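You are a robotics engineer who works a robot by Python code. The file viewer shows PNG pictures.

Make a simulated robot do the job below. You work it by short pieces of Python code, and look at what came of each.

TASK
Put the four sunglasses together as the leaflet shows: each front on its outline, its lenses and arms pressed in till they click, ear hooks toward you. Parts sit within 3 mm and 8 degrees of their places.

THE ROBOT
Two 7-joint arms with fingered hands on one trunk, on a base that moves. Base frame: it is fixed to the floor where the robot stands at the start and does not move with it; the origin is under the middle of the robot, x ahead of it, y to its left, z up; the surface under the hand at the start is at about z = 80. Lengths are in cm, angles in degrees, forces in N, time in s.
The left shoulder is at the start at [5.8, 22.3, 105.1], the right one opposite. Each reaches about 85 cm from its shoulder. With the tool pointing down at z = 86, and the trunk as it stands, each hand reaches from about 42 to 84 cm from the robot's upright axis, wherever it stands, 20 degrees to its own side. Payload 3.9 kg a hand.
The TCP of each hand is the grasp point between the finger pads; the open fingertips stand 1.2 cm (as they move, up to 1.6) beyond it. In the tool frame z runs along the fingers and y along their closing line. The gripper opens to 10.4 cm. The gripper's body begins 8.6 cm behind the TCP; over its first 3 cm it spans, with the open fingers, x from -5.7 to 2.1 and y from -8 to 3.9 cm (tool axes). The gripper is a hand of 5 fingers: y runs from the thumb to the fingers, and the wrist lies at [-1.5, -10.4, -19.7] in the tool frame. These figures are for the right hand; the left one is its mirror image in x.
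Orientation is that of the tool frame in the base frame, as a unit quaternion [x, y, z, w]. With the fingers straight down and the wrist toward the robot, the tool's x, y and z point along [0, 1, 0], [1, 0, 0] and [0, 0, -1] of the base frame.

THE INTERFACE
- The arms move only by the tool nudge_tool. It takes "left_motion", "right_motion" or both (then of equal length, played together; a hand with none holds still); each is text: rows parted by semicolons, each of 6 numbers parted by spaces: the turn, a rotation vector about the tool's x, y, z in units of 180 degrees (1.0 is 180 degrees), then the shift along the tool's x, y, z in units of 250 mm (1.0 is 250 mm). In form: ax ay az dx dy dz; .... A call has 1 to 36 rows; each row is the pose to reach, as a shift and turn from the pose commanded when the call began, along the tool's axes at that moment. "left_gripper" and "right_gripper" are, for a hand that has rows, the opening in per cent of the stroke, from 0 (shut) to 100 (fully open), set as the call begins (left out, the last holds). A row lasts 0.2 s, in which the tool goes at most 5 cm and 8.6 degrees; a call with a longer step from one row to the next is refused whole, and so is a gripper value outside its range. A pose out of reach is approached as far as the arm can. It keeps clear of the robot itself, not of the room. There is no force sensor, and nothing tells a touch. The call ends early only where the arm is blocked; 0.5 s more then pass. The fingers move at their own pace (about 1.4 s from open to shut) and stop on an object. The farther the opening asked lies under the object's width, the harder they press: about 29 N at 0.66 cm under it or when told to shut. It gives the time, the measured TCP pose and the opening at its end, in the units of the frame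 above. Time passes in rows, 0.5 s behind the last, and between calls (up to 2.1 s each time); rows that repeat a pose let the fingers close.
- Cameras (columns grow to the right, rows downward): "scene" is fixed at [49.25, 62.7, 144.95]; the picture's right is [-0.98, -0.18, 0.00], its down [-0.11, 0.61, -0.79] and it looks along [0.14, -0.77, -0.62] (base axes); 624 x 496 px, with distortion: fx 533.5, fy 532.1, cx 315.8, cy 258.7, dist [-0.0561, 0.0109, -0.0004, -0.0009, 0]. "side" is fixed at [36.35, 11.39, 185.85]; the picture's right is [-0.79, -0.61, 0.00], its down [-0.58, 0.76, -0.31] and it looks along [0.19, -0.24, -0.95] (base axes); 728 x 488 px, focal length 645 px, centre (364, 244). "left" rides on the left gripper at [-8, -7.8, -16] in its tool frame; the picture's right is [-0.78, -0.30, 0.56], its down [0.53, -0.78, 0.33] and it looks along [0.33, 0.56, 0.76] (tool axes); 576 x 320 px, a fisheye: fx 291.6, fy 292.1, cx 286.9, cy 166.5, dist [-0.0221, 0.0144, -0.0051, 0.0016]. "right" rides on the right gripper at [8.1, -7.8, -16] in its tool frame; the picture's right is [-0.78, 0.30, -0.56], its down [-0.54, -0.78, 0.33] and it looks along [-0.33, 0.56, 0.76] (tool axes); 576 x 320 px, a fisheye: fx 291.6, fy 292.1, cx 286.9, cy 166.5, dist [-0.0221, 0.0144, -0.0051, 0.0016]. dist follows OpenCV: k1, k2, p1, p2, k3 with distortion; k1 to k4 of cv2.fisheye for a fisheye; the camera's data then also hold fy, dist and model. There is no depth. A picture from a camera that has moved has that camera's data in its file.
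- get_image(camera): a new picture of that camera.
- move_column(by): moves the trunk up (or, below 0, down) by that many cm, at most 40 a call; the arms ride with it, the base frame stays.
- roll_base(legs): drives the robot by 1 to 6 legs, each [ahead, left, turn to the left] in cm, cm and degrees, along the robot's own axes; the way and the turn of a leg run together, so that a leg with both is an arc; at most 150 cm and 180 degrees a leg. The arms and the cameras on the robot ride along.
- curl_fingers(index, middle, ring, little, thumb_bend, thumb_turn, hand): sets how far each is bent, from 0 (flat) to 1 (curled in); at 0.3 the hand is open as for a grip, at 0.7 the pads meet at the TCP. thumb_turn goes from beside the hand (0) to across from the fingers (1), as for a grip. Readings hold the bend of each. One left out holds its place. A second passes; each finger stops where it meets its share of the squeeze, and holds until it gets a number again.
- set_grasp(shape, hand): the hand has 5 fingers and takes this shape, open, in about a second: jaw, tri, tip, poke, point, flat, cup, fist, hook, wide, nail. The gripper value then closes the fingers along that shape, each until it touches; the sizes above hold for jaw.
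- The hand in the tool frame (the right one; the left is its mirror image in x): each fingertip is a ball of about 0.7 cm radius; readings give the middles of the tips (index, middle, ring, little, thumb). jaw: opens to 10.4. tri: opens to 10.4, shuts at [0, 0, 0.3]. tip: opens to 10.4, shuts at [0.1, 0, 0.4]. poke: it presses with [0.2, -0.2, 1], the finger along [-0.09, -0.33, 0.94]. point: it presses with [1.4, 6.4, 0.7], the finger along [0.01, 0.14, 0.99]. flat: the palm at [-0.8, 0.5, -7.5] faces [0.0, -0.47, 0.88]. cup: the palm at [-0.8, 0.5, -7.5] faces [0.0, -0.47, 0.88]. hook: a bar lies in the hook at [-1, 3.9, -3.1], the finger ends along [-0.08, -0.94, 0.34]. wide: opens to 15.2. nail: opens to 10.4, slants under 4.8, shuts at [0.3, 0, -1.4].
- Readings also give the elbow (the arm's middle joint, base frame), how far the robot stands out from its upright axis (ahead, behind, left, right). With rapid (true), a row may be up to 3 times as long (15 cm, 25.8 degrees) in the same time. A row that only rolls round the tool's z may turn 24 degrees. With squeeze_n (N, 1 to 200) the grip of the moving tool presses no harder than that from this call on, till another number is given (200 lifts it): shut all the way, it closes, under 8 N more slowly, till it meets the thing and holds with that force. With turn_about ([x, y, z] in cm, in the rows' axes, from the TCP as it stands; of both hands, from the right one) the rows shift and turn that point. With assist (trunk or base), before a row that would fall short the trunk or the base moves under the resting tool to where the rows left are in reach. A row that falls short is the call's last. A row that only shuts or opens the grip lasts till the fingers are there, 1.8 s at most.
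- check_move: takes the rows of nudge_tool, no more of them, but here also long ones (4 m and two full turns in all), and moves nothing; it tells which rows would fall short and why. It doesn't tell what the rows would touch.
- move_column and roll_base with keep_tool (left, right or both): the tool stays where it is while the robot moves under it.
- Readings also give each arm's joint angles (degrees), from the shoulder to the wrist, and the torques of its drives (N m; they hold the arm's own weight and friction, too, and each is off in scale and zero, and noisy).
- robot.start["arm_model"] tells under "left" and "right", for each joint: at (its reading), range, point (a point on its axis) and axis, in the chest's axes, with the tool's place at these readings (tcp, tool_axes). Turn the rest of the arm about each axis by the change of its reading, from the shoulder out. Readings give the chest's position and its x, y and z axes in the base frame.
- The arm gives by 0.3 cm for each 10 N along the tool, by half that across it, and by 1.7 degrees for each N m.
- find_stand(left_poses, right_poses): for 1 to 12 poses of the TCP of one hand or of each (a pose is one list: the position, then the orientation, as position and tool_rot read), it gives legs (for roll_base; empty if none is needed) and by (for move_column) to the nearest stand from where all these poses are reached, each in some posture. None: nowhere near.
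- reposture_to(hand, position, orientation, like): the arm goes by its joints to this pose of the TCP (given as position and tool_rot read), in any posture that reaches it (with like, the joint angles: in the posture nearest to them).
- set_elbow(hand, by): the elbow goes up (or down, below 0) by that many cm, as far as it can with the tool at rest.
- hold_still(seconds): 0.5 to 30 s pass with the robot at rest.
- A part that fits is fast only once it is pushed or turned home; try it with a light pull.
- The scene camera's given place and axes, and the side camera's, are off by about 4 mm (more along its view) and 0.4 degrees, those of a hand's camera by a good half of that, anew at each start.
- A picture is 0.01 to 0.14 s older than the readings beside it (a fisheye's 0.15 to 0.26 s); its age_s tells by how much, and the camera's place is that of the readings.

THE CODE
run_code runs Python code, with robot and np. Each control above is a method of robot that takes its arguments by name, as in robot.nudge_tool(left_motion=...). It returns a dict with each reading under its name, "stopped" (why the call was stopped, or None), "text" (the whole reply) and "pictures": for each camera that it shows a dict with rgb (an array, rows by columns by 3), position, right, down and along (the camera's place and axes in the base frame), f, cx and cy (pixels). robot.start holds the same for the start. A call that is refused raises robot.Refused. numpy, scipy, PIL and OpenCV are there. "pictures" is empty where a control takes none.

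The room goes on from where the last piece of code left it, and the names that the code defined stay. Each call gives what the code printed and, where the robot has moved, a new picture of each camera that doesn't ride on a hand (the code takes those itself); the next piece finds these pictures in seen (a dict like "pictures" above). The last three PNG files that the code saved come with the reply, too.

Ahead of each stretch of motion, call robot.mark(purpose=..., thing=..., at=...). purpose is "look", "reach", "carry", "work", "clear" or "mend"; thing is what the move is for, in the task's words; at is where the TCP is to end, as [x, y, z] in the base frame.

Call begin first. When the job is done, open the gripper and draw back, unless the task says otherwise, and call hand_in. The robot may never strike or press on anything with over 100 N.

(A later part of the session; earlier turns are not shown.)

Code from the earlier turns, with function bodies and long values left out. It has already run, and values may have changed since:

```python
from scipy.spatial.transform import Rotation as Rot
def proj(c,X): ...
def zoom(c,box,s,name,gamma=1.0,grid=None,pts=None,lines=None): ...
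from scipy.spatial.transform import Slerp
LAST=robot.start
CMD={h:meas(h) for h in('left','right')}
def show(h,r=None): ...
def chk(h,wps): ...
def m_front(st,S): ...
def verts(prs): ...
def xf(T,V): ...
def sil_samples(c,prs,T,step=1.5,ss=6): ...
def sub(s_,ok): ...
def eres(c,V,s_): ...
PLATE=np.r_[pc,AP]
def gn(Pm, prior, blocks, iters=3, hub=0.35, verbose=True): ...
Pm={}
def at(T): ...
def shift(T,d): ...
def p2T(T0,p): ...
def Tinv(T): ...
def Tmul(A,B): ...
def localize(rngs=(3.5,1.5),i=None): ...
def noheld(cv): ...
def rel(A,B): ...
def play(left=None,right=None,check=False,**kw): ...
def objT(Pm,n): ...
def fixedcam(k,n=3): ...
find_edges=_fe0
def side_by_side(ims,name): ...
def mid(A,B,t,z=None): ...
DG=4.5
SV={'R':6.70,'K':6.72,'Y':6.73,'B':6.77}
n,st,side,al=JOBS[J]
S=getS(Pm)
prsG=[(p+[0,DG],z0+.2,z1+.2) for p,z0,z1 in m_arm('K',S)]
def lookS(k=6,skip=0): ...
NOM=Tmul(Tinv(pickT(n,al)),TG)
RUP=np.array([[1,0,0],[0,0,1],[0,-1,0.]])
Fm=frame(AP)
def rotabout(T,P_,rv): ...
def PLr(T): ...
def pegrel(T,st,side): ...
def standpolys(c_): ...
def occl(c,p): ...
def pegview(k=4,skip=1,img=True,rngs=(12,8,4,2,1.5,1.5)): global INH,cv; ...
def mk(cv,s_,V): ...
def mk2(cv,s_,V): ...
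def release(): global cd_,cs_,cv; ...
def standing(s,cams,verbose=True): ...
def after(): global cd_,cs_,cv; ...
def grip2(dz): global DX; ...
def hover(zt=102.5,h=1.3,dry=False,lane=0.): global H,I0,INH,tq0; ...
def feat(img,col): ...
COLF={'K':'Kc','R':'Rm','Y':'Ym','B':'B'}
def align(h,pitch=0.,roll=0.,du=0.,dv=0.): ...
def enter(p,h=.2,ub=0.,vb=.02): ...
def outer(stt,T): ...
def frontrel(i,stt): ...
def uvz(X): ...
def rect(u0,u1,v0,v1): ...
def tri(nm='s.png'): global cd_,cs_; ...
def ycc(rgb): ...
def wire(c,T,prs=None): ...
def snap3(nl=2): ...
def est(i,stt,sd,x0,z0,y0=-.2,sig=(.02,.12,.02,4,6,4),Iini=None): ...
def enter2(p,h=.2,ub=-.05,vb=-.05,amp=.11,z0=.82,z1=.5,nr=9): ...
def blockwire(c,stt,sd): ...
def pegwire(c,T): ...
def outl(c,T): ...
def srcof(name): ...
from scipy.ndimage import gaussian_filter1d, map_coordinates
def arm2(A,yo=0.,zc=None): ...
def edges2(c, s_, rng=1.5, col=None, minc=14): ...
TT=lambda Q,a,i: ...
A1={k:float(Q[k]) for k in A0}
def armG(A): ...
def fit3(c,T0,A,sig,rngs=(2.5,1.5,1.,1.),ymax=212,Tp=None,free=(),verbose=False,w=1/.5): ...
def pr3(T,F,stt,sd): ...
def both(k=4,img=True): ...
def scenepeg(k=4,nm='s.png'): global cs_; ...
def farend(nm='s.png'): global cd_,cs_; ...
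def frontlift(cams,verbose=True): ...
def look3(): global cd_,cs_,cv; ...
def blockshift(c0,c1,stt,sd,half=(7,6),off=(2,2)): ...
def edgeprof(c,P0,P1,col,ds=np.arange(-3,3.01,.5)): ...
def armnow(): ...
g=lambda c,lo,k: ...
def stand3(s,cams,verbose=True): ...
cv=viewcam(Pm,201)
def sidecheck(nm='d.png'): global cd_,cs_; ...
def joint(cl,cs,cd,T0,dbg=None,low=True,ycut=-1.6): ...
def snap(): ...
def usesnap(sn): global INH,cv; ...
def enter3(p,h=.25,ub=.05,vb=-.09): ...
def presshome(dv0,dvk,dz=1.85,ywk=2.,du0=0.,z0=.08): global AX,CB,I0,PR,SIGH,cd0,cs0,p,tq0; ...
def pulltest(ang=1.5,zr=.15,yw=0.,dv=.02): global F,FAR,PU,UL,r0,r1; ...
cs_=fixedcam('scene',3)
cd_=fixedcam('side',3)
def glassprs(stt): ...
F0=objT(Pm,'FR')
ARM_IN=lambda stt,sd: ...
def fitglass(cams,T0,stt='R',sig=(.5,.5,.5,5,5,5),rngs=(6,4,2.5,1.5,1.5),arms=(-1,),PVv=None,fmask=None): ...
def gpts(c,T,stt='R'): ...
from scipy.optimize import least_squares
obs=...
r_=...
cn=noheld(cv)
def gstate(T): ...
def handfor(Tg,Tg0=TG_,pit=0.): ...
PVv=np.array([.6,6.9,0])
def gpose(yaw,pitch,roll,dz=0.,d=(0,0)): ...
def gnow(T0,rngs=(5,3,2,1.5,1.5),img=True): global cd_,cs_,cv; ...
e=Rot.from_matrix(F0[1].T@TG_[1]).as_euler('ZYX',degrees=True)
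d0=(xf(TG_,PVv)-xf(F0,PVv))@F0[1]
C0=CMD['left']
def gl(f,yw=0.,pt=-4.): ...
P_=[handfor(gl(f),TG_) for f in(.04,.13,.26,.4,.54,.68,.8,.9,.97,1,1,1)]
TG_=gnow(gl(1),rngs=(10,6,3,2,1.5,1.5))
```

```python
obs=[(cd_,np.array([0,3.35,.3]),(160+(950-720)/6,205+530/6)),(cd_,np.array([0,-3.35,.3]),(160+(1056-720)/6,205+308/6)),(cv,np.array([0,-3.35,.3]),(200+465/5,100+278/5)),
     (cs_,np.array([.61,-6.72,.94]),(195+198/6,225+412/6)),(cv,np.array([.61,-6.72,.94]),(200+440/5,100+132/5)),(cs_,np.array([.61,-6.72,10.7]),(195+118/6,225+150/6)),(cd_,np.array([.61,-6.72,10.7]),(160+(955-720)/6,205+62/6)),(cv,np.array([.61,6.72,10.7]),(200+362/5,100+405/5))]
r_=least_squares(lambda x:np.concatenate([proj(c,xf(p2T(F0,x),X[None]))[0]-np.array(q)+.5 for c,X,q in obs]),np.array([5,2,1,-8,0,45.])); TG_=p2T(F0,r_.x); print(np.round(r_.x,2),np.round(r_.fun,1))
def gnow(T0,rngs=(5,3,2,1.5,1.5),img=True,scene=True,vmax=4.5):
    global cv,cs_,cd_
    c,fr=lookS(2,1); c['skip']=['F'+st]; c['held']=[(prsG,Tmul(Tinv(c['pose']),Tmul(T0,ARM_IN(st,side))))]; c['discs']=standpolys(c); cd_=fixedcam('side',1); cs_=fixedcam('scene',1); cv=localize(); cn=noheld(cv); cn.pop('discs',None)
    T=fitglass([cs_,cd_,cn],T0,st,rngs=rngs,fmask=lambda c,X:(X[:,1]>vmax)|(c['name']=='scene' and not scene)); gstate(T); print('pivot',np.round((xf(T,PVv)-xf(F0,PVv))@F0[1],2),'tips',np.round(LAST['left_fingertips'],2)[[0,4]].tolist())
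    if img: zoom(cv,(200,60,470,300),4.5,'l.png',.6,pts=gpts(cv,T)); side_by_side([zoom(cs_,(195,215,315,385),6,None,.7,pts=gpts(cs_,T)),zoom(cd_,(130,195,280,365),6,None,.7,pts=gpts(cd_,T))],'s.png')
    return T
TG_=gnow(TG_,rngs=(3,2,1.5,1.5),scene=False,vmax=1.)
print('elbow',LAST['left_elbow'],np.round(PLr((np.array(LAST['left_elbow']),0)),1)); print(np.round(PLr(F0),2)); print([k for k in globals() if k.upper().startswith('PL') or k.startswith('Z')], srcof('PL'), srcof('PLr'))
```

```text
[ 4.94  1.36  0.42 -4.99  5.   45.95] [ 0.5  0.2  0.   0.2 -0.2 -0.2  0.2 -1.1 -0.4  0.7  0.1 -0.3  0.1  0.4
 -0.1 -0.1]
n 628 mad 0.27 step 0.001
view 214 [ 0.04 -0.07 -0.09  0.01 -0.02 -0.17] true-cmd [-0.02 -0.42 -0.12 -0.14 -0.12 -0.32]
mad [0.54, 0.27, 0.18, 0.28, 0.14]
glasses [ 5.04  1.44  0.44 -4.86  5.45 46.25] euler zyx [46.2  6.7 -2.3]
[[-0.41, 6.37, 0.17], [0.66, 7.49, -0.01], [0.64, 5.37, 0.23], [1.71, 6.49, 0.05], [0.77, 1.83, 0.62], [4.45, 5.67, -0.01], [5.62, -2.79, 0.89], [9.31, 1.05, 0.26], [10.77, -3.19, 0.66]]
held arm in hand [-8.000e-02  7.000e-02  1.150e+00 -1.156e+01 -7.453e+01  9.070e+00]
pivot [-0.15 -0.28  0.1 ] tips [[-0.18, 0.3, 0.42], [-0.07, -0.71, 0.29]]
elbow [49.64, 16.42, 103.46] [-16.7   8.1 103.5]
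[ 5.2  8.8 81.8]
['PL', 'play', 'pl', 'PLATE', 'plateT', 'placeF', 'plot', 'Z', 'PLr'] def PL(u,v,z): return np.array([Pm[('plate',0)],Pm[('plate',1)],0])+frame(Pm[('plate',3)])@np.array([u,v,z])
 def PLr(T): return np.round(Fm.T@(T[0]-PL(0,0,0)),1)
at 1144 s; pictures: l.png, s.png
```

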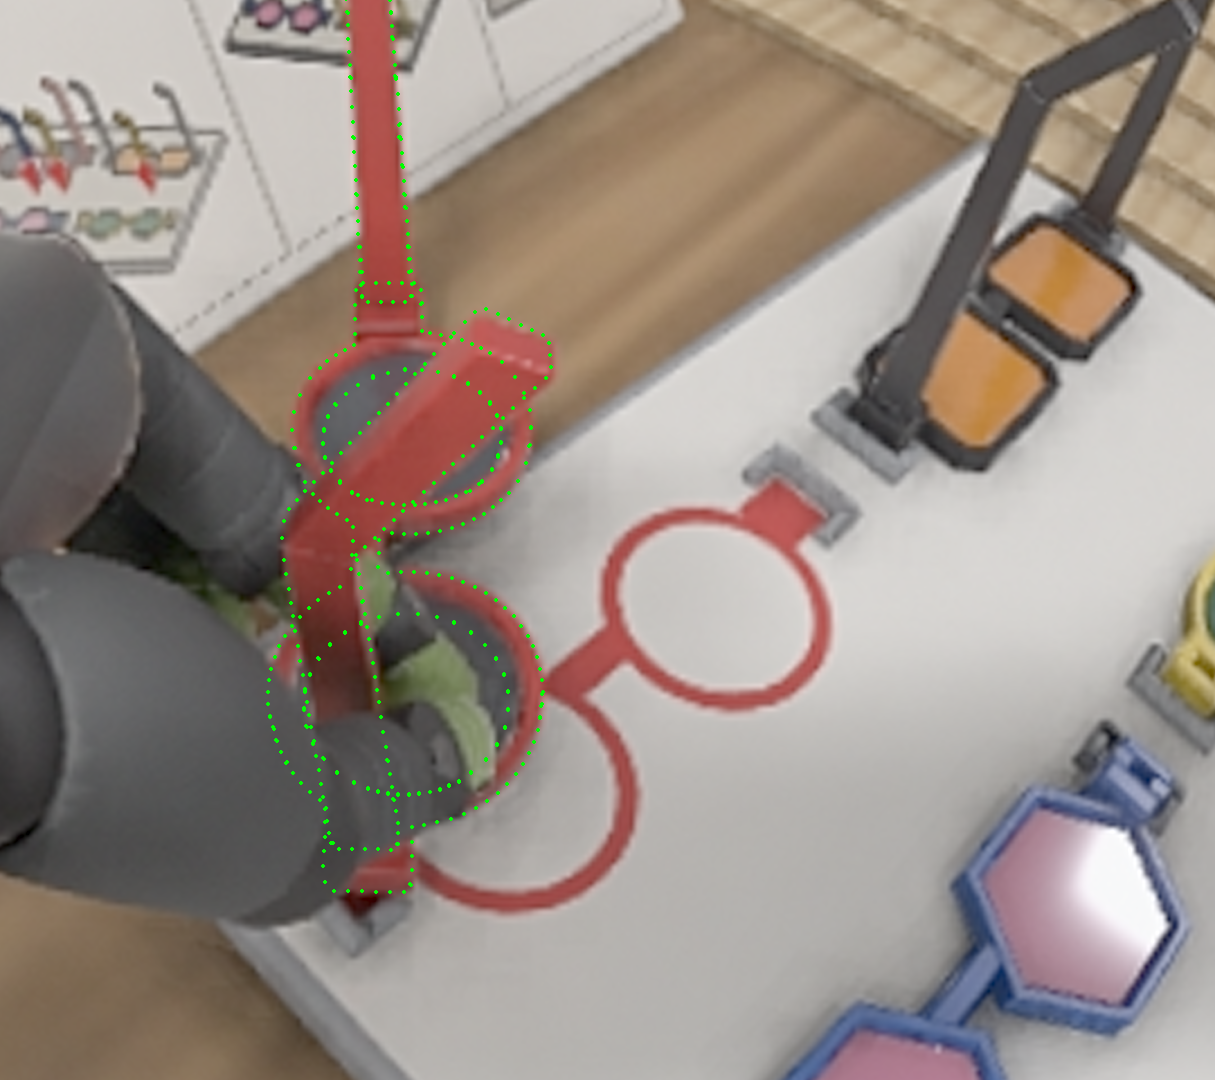

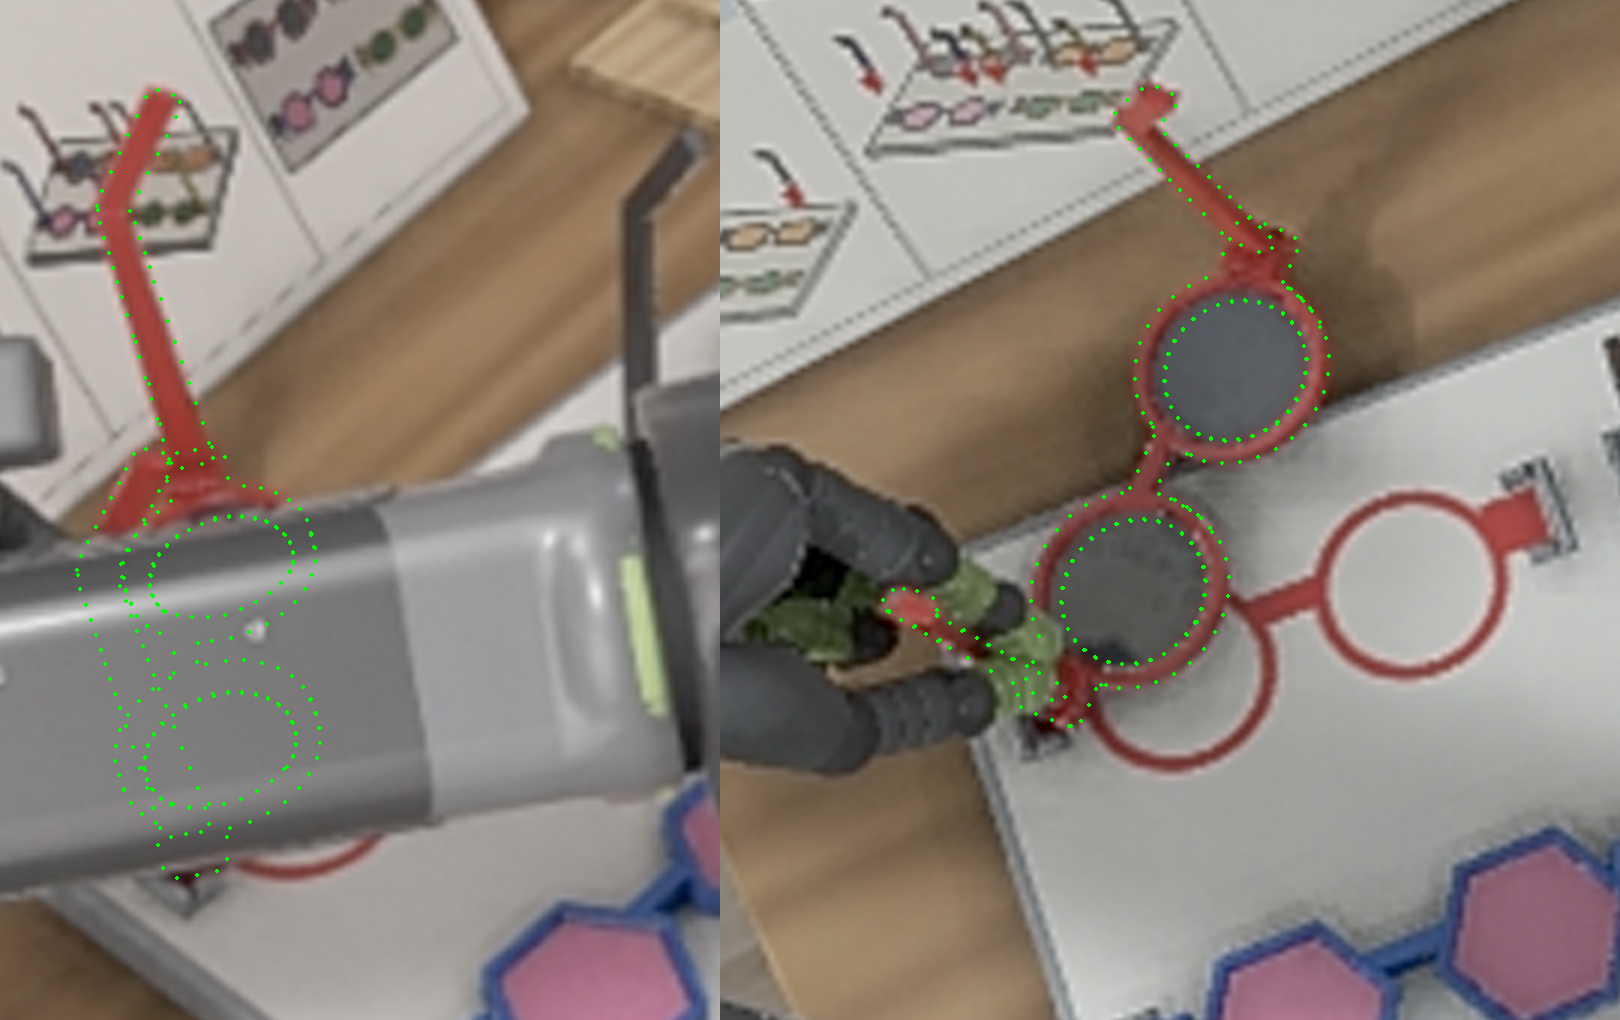

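```python
zax=TG_[1][:,2]; ax=np.cross(zax,[0,0,1.]); ang=np.arcsin(np.linalg.norm(ax)); ax/=np.linalg.norm(ax)
Xc=xf(TG_,np.array([2.2,5.2,0])); TF=rotabout(TG_,Xc,np.degrees(ax*ang)); TF=(np.array([TF[0][0],TF[0][1],F0[0][2]]),TF[1]); print(rel(TF,F0))
Anow=Tmul(TG_,ARM_IN('R',1)); Aflat=Tmul(TF,ARM_IN('R',1)); d=Aflat[0]-Anow[0]; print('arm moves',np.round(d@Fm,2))
C0=CMD['left']; err=cv['pose'][0]-C0[0]; C1=shift(C0,d*.9)
H2=Tmul(Aflat,Tinv(NOM)); H2=shift(H2,[.02,.15,.12]); print(np.round(PLr(C1),2),np.round(PLr(H2),2),np.round(Rot.from_matrix(H2[1]@C1[1].T).as_rotvec(degrees=True),1))
sl=Slerp([0,1],Rot.from_matrix([C1[1],H2[1]])); fs=[0,.02,.07,.15,.25,.35,.45,.55,.65,.75,.85,.93,.98,1,1,1]
P_=[(C1[0]+(H2[0]-C1[0])*min(1,(k*.2)),sl(f).as_matrix()) for k,f in enumerate(fs)]
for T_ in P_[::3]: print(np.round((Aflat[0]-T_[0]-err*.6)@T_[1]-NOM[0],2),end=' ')
print(chk('left',[C1]+P_)[:300]); print(np.round(PLr((xf(H2,np.array([1.5,-10.4,-19.7])),0)),1))
# far edge of the plate
print(srcof('plateT')); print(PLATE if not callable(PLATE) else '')
```

```text
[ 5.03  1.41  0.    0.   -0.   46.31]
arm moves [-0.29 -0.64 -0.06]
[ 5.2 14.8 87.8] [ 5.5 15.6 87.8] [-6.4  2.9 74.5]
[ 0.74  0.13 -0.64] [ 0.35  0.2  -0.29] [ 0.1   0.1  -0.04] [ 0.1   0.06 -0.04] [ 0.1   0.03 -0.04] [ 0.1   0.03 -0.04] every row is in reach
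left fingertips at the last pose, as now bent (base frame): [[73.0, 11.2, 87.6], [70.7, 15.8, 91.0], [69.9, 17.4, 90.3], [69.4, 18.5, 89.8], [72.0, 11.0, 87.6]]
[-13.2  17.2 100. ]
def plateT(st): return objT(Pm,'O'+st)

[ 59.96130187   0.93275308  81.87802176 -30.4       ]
at 1146 s; pictures: scene, side
```

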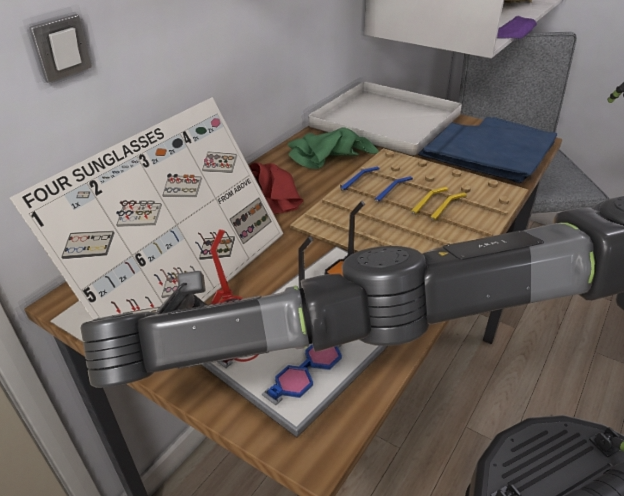

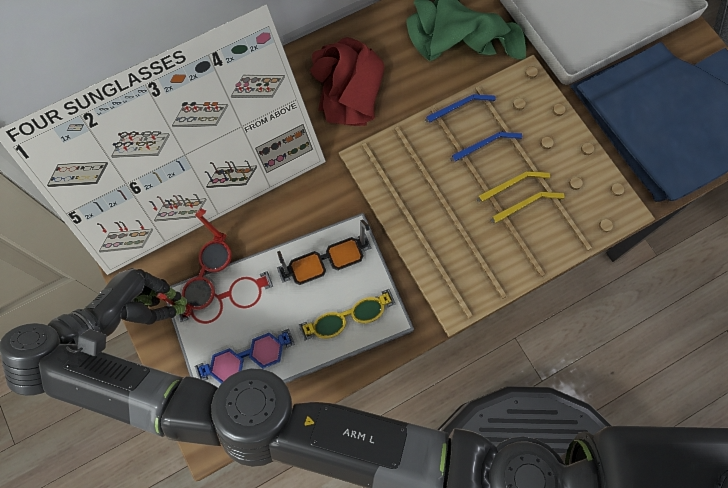

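```python
Y=ycc(cd_['rgb'])[0]
for v in(-6,-9,9.0):
    us=np.arange(4,7,.05); q=proj(cd_,xf(F0,np.c_[us,0*us+v,0*us])); g_=map_coordinates(Y,[q[:,1],q[:,0]],order=1); print('edge u',round(us[np.argmin(np.diff(gaussian_filter1d(g_,2)))],2),end=' ')
robot.mark(purpose='mend',thing='red sunglasses',at=at(C1))
play(left=[mid(C0,C1,.35),mid(C0,C1,.75),C1]); show('left')
TG_=gnow(TF,rngs=(6,3,2,1.5,1.5),scene=False,vmax=1.)
```

```text
edge u 5.25 edge u 5.2 edge u 4.9 left t 1147.7 pos [71.86 11.   87.66] meas-cmd [-0.05 -0.07 -0.16] [-0.09  0.02 -0.3 ] w 0.0 q [96.7, 85.9, -104.4, 19.2, 158.0, -101.4, -52.3]
n 628 mad 0.246 step 0.001
view 215 [ 0.08 -0.16 -0.05 -0.03 -0.01 -0.13] true-cmd [ 0.13 -0.19 -0.17 -0.18 -0.05 -0.4 ]
mad [0.39, 0.34, 0.21, 0.23, 0.12]
glasses [ 5.12  1.5   0.29 -3.39  2.39 46.86] euler zyx [46.8  3.4 -2.1]
[[-0.37, 6.38, 0.03], [0.69, 7.52, -0.06], [0.69, 5.39, 0.09], [1.75, 6.53, -0.01], [0.84, 1.83, 0.33], [4.5, 5.74, 0.01], [5.73, -2.74, 0.57], [9.39, 1.16, 0.25], [10.89, -3.08, 0.52]]
held arm in hand [-5.000e-02  5.000e-02  1.260e+00 -9.190e+00 -7.537e+01  6.340e+00]
pivot [-0.11 -0.26  0.  ] tips [[-0.18, 0.3, 0.42], [-0.07, -0.71, 0.29]]
at 1151 s; pictures: scene, side, l.png, s.png
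```

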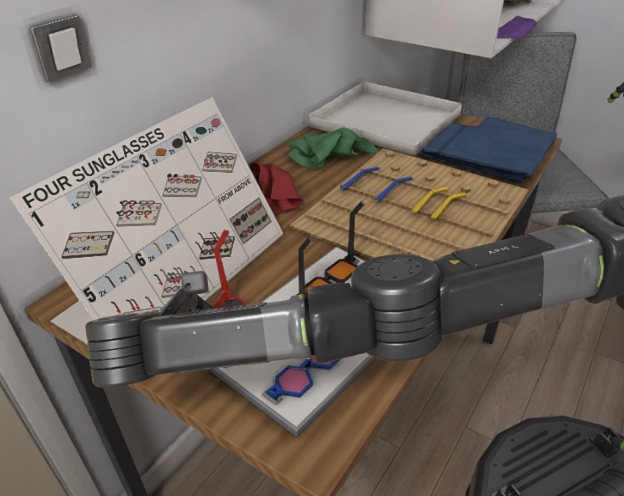

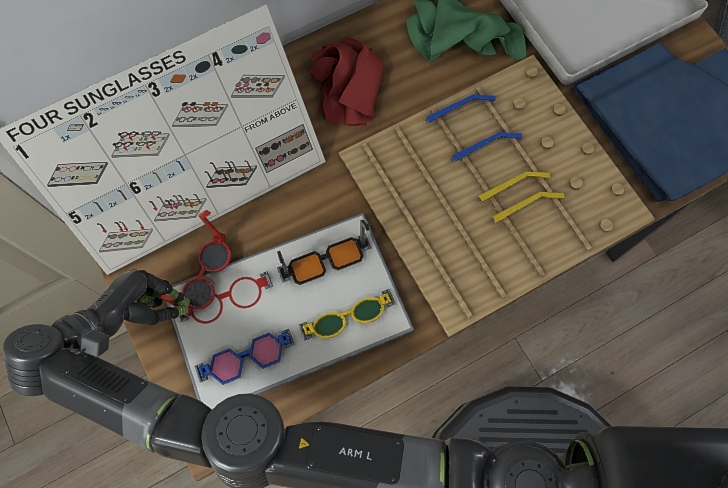

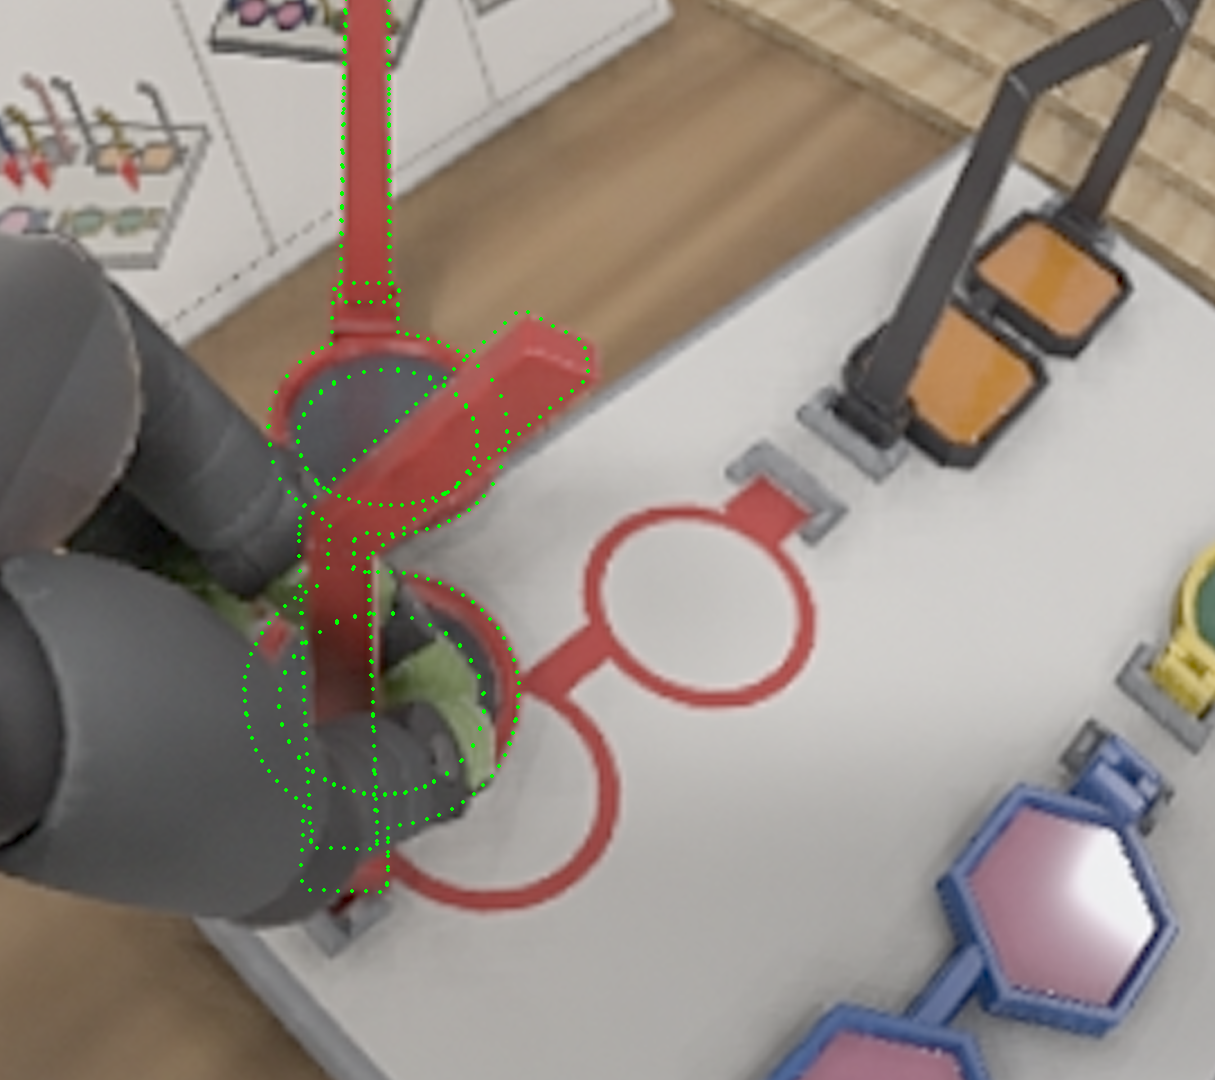

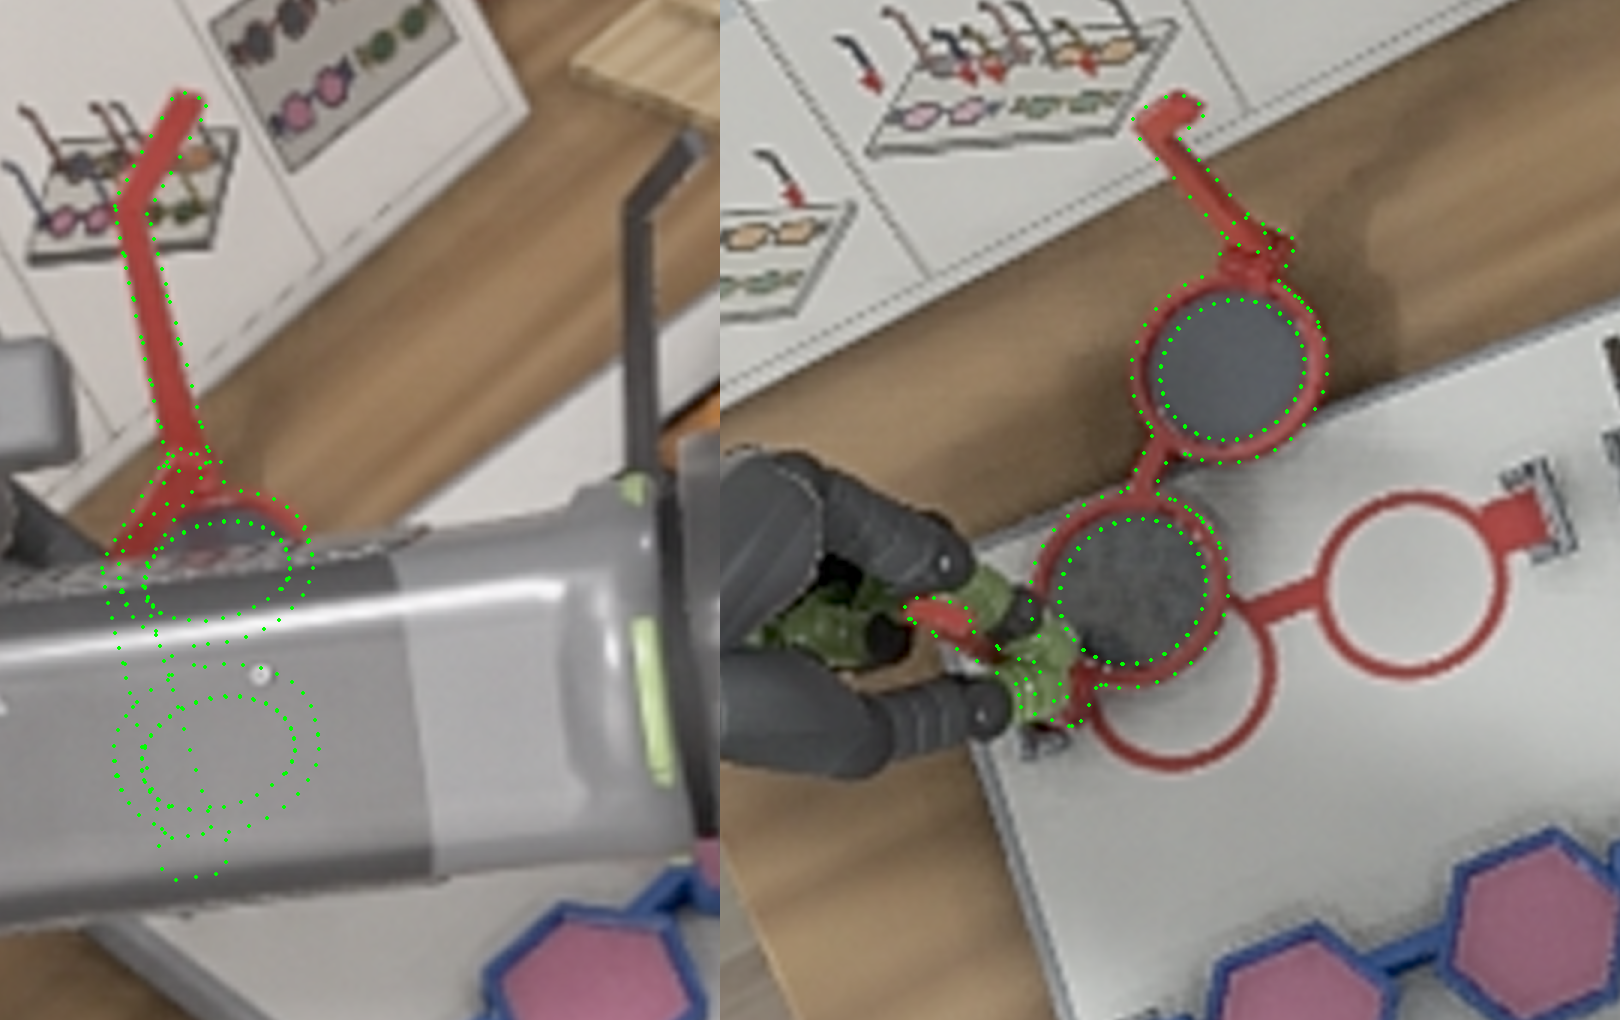

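```python
zax=TG_[1][:,2]; ax=np.cross(zax,[0,0,1.]); ang=np.arcsin(np.linalg.norm(ax)); ax/=np.linalg.norm(ax)
TF=rotabout(TG_,xf(TG_,np.array([2.2,5.2,0])),np.degrees(ax*ang)); TF=(np.array([TF[0][0],TF[0][1],F0[0][2]]),TF[1]); d=Tmul(TF,ARM_IN('R',1))[0]-Tmul(TG_,ARM_IN('R',1))[0]; d[2]=0; print(np.round(d@Fm,2))
C0=CMD['left']; fz=C0[1][:,2].copy(); fz[2]=0; fz/=np.linalg.norm(fz); C1=shift(C0,d+.3*fz)
play(left=[mid(C0,C1,.35),mid(C0,C1,.75),C1,C1]); show('left')
TG_=gnow(TF,rngs=(6,3,2,1.5,1.5),scene=False,vmax=1.)
```

```text
[-0.08 -0.39  0.  ]
left t 1154.1 pos [71.4  10.53 87.7 ] meas-cmd [-0.01 -0.06 -0.12] [-0.34 -0.06 -0.32] w 0.0 q [99.3, 90.1, -102.6, 28.1, 154.2, -97.4, -49.5]
n 628 mad 0.217 step 0.001
view 216 [ 0.03 -0.11 -0.1   0.09 -0.02 -0.16] true-cmd [ 0.06 -0.15 -0.2  -0.19 -0.1  -0.42]
mad [0.88, 0.24, 0.26, 0.1]
glasses [ 5.170e+00  1.250e+00 -1.300e-01  1.000e-02  3.000e-01  4.765e+01] euler zyx [47.7  0.3  0.1]
[[-0.39, 6.07, -0.12], [0.66, 7.23, -0.12], [0.69, 5.1, -0.12], [1.74, 6.25, -0.13], [0.89, 1.53, -0.11], [4.5, 5.49, -0.14], [5.84, -2.98, -0.13], [9.45, 0.98, -0.15], [11.0, -3.25, -0.15]]
held arm in hand [  0.13   0.14   1.34  -5.18 -76.18   5.19]
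pivot [-0.13 -0.55 -0.12] tips [[-0.42, 0.24, 0.42], [-0.19, -0.61, 0.29]]
at 1157 s; pictures: scene, side, l.png, s.png
```

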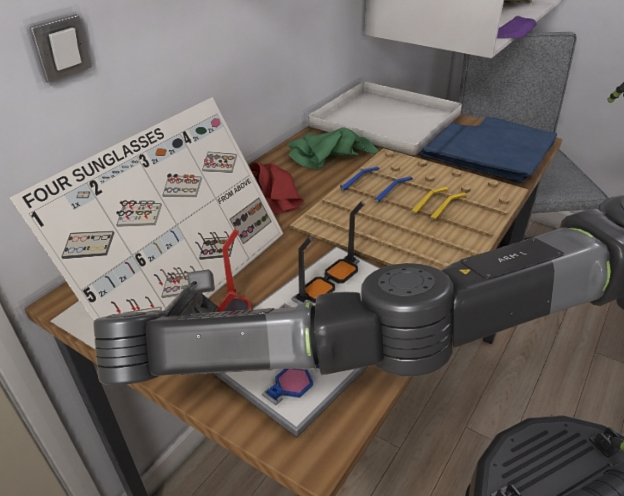

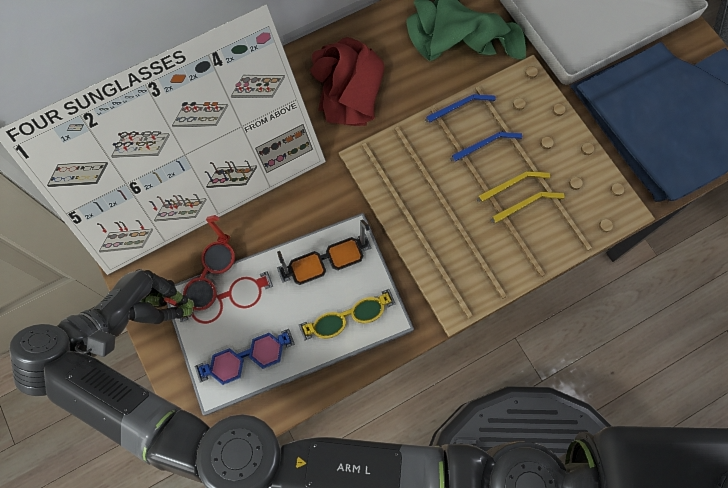

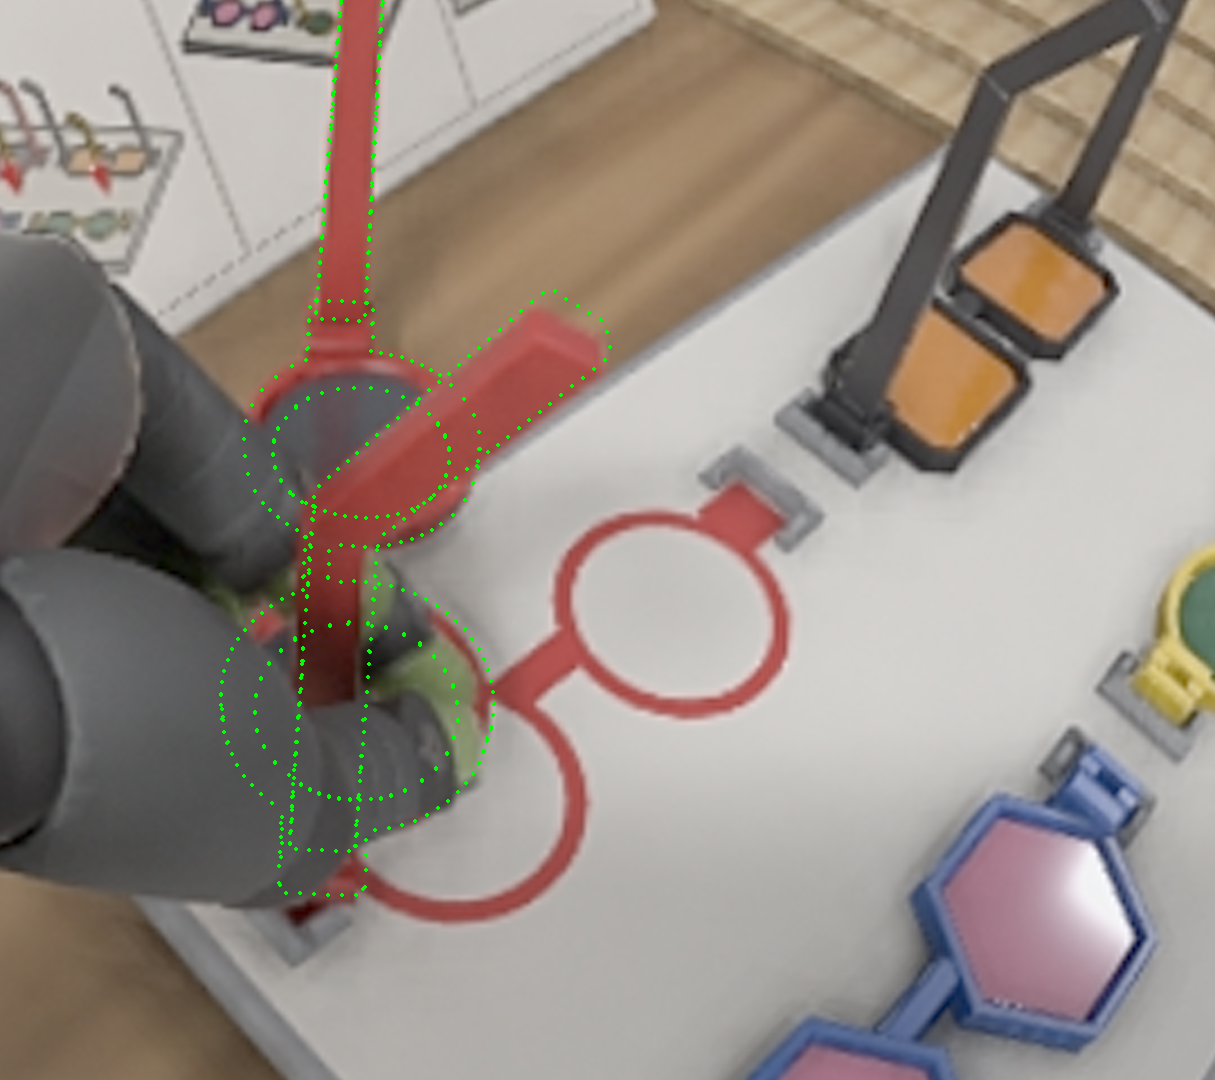

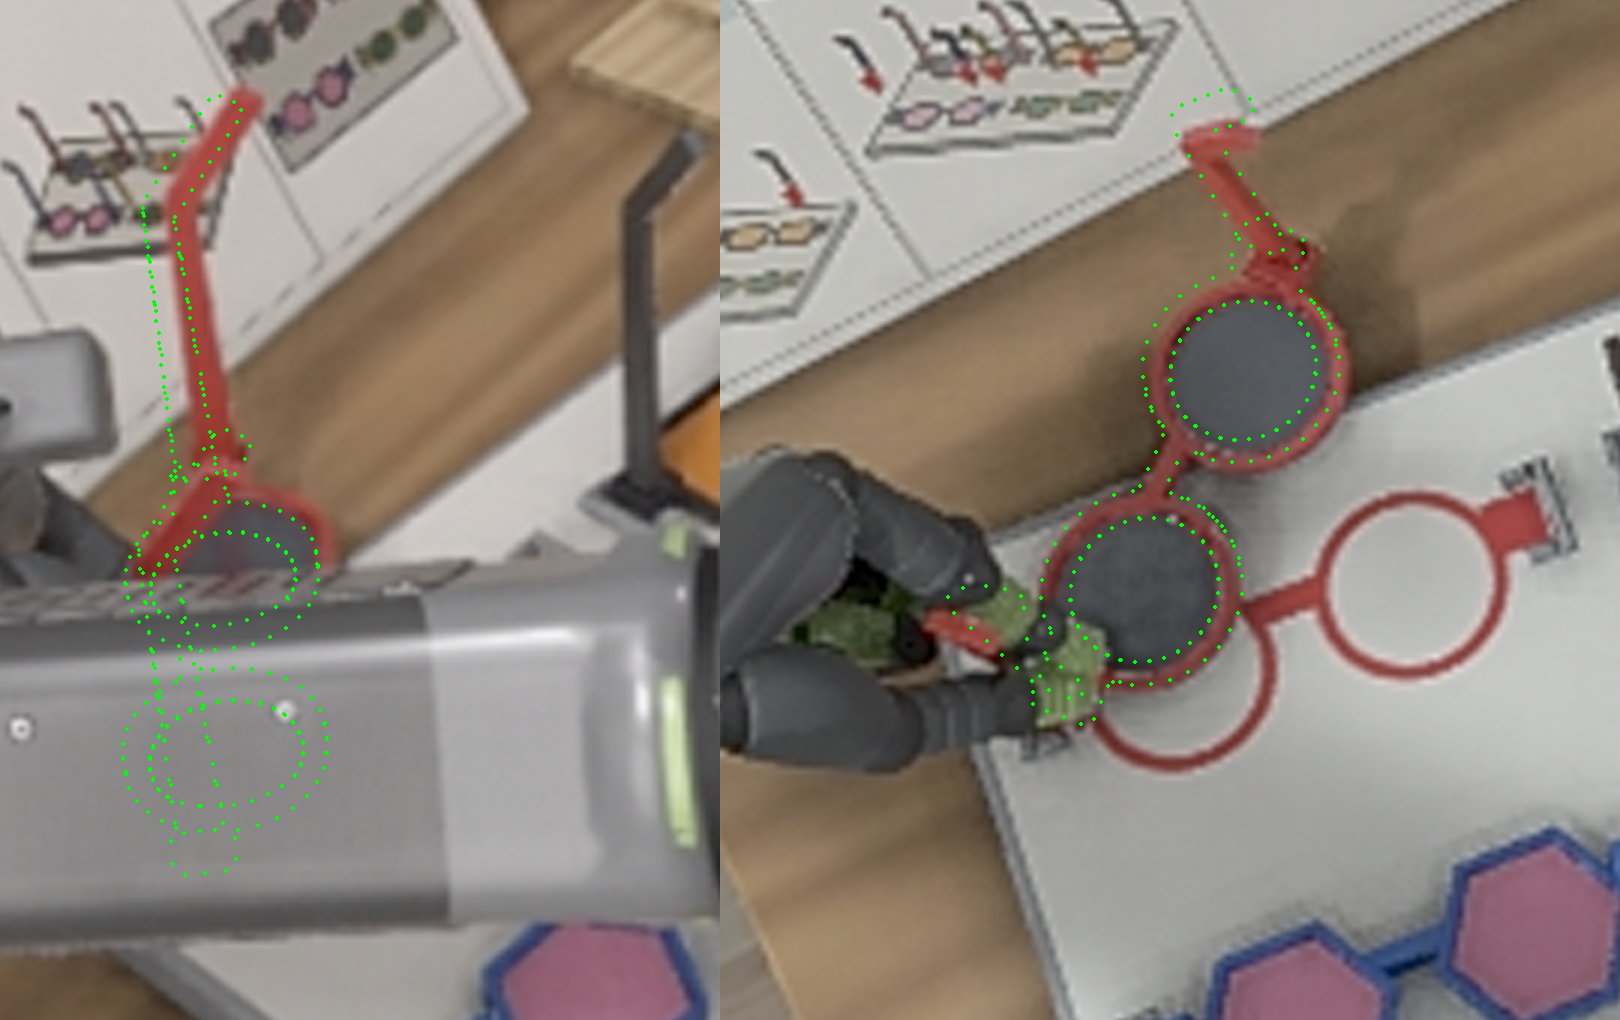

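```python
obs=[(cd_,np.array([0,3.35,.3]),(130+(1140-720)/6,195+590/6)),(cd_,np.array([0,-3.35,.3]),(130+(1252-720)/6,195+374/6)),(cv,np.array([.61,-6.72,.94]),(200+340/4.5,60+318/4.5)),
     (cs_,np.array([.61,-6.72,10.7]),(195+178/6,215+212/6)),(cd_,np.array([.61,-6.72,10.7]),(130+(1196-720)/6,195+148/6)),(cs_,np.array([-1.6,-6.72,14.0]),(195+248/6,215+100/6))]
r_=least_squares(lambda x:np.concatenate([proj(c,xf(p2T(F0,x),X[None]))[0]-np.array(q)+.5 for c,X,q in obs]),np.array([5,1,0,0,0,45.])); TG_=p2T(F0,r_.x); print(np.round(r_.x,2),np.round(r_.fun,1))
TG_=gnow(TG_,rngs=(3,2,1.5,1.5),scene=False,vmax=1.)
```

```text
[ 4.99  1.29 -0.06 -0.37 -2.76 48.04] [ 0.7  0.7 -1.9 -0.4  1.  -0.3 -0.5 -0.1 -0.1 -1.4  0.6  1.4]
n 631 mad 0.228 step 0.0
view 217 [ 0.04 -0.1  -0.1   0.09 -0.02 -0.17] true-cmd [ 0.07 -0.15 -0.2  -0.19 -0.1  -0.43]
mad [0.25, 0.33, 0.15, 0.24, 0.1]
glasses [ 4.73  1.16  0.39 -2.87 -0.78 44.06] euler zyx [44.1  0.3 -2.9]
[[-0.5, 6.31, 0.02], [0.62, 7.39, 0.01], [0.5, 5.27, 0.1], [1.63, 6.35, 0.09], [0.48, 1.7, 0.24], [4.33, 5.43, 0.21], [5.14, -3.11, 0.58], [8.99, 0.62, 0.54], [10.27, -3.69, 0.76]]
held arm in hand [-3.300e-01 -1.000e-02  1.540e+00 -7.930e+00 -7.276e+01  3.160e+00]
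pivot [-0.23 -0.37  0.04] tips [[-0.42, 0.24, 0.42], [-0.19, -0.61, 0.29]]
at 1161 s; pictures: l.png, s.png
```

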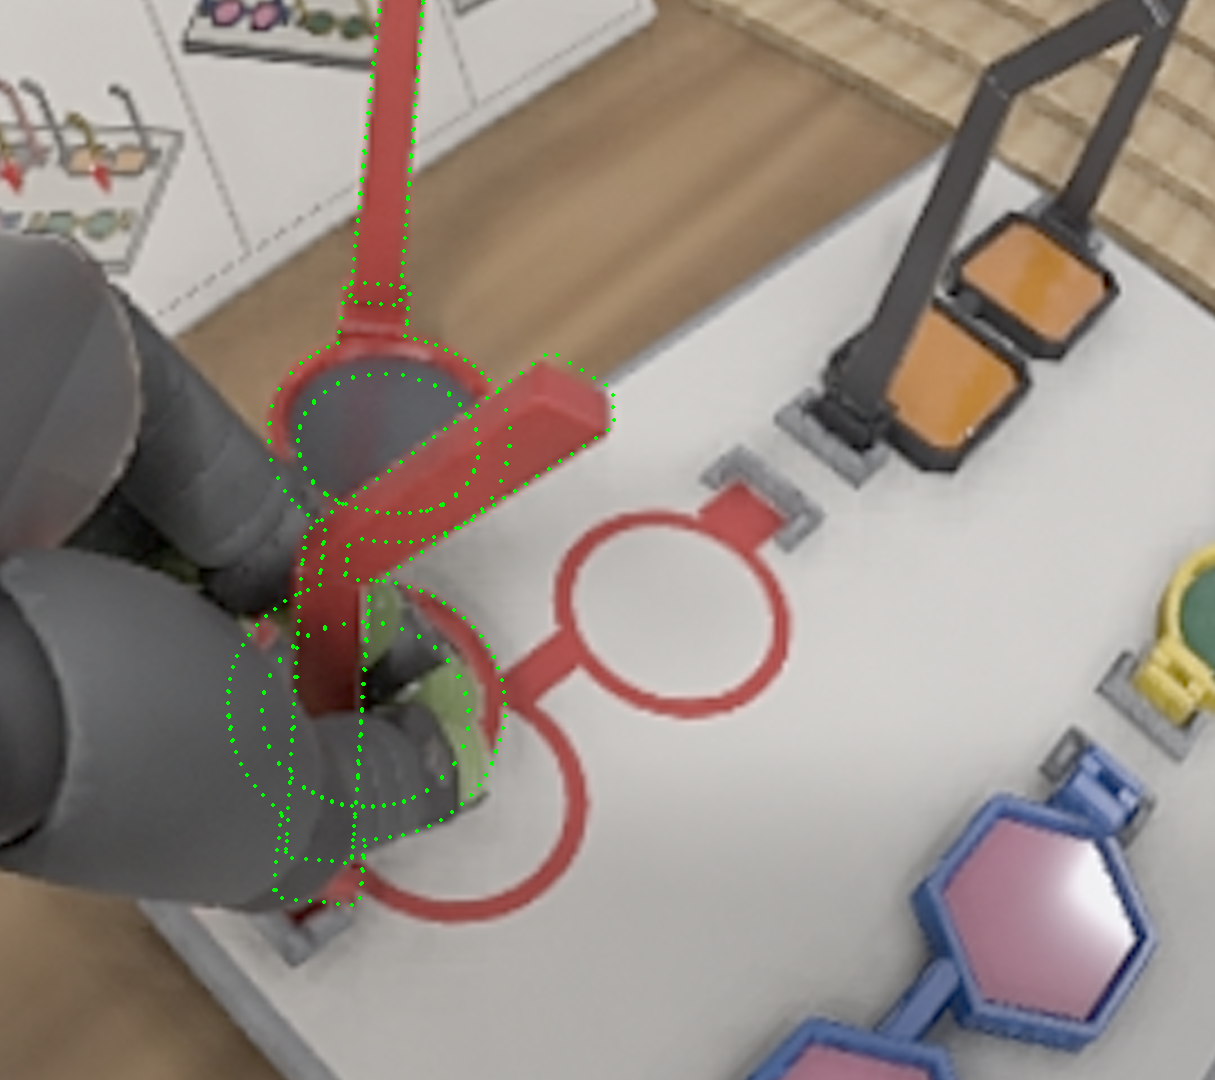

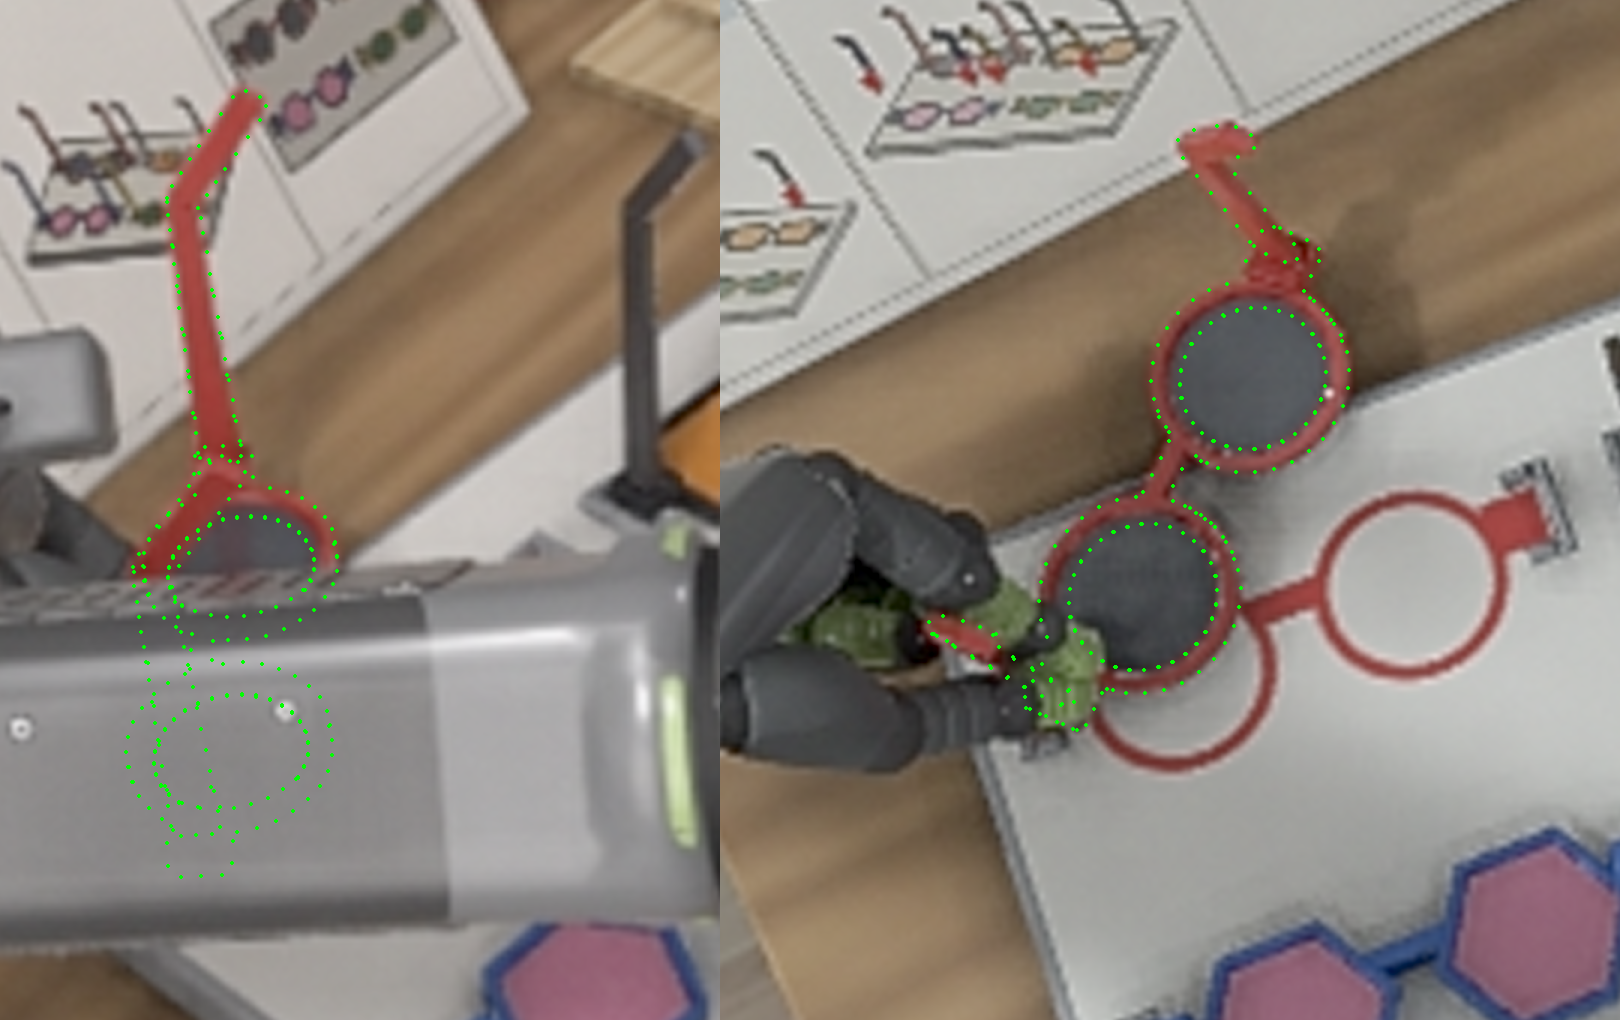

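```python
def flatpose(T,Xl):
    zax=T[1][:,2]; ax=np.cross(zax,[0,0,1.]); ang=np.arcsin(np.linalg.norm(ax)); ax/=np.linalg.norm(ax); TF=rotabout(T,xf(T,np.array(Xl)),np.degrees(ax*ang)); return (np.array([TF[0][0],TF[0][1],F0[0][2]]),TF[1])
TG_=gnow(TG_,rngs=(6,3,2,1.5,1.5),scene=False,vmax=1.,img=False)
TF=flatpose(TG_,[.6,7.35,0]); d=Tmul(TF,ARM_IN('R',1))[0]-Tmul(TG_,ARM_IN('R',1))[0]; d[2]=0; print(np.round(d@Fm,2),rel(TF,F0))
C0=CMD['left']; C1=shift(C0,d*1.1)
play(left=[mid(C0,C1,.3),mid(C0,C1,.6),mid(C0,C1,.85),C1]); show('left')
TG_=gnow(TF,rngs=(6,3,2,1.5,1.5),scene=False,vmax=1.)
```

```text
n 630 mad 0.211 step 0.001
view 218 [ 0.04 -0.1  -0.1   0.09 -0.02 -0.17] true-cmd [ 0.07 -0.15 -0.2  -0.19 -0.1  -0.43]
mad [0.33, 0.34, 0.16, 0.2, 0.11]
glasses [ 4.76  1.18  0.35 -2.68 -0.67 43.83] euler zyx [43.8  0.4 -2.7]
[[-0.46, 6.35, 0.01], [0.67, 7.43, 0.0], [0.55, 5.3, 0.08], [1.67, 6.38, 0.07], [0.51, 1.73, 0.21], [4.37, 5.45, 0.18], [5.14, -3.09, 0.53], [9.01, 0.62, 0.49], [10.28, -3.7, 0.69]]
held arm in hand [-2.900e-01  2.000e-02  1.590e+00 -7.780e+00 -7.252e+01  3.310e+00]
pivot [-0.18 -0.34  0.03] tips [[-0.42, 0.24, 0.42], [-0.19, -0.61, 0.29]]
[ 0.16 -0.21  0.  ] [ 4.76  1.17  0.   -0.   -0.   43.84]
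left t 1168.0 pos [71.47 10.19 87.68] meas-cmd [ 0.03 -0.11 -0.14] [-0.23 -0.03 -0.36] w 0.0 q [99.2, 90.3, -102.4, 29.1, 154.1, -96.6, -49.1]
n 628 mad 0.246 step 0.001
view 219 [ 0.02 -0.11 -0.1   0.07 -0.02 -0.14] true-cmd [ 0.08 -0.2  -0.22 -0.18 -0.08 -0.42]
mad [0.24, 0.33, 0.23, 0.22, 0.13]
glasses [ 4.560e+00  9.800e-01  2.000e-02 -2.400e-01  9.000e-02  4.112e+01] euler zyx [41.1  0.2 -0.2]
[[-0.41, 6.4, -0.01], [0.77, 7.42, -0.01], [0.55, 5.3, -0.0], [1.72, 6.33, -0.01], [0.34, 1.74, 0.01], [4.38, 5.26, -0.0], [4.75, -3.31, 0.04], [8.78, 0.22, 0.02], [9.85, -4.16, 0.04]]
held arm in hand [-3.300e-01  4.000e-02  1.660e+00 -5.600e+00 -6.968e+01  4.530e+00]
pivot [-0.12 -0.33 -0.01] tips [[-0.18, 0.1, 0.25], [0.03, -0.89, 0.39]]
at 1171 s; pictures: scene, side, l.png, s.png
```

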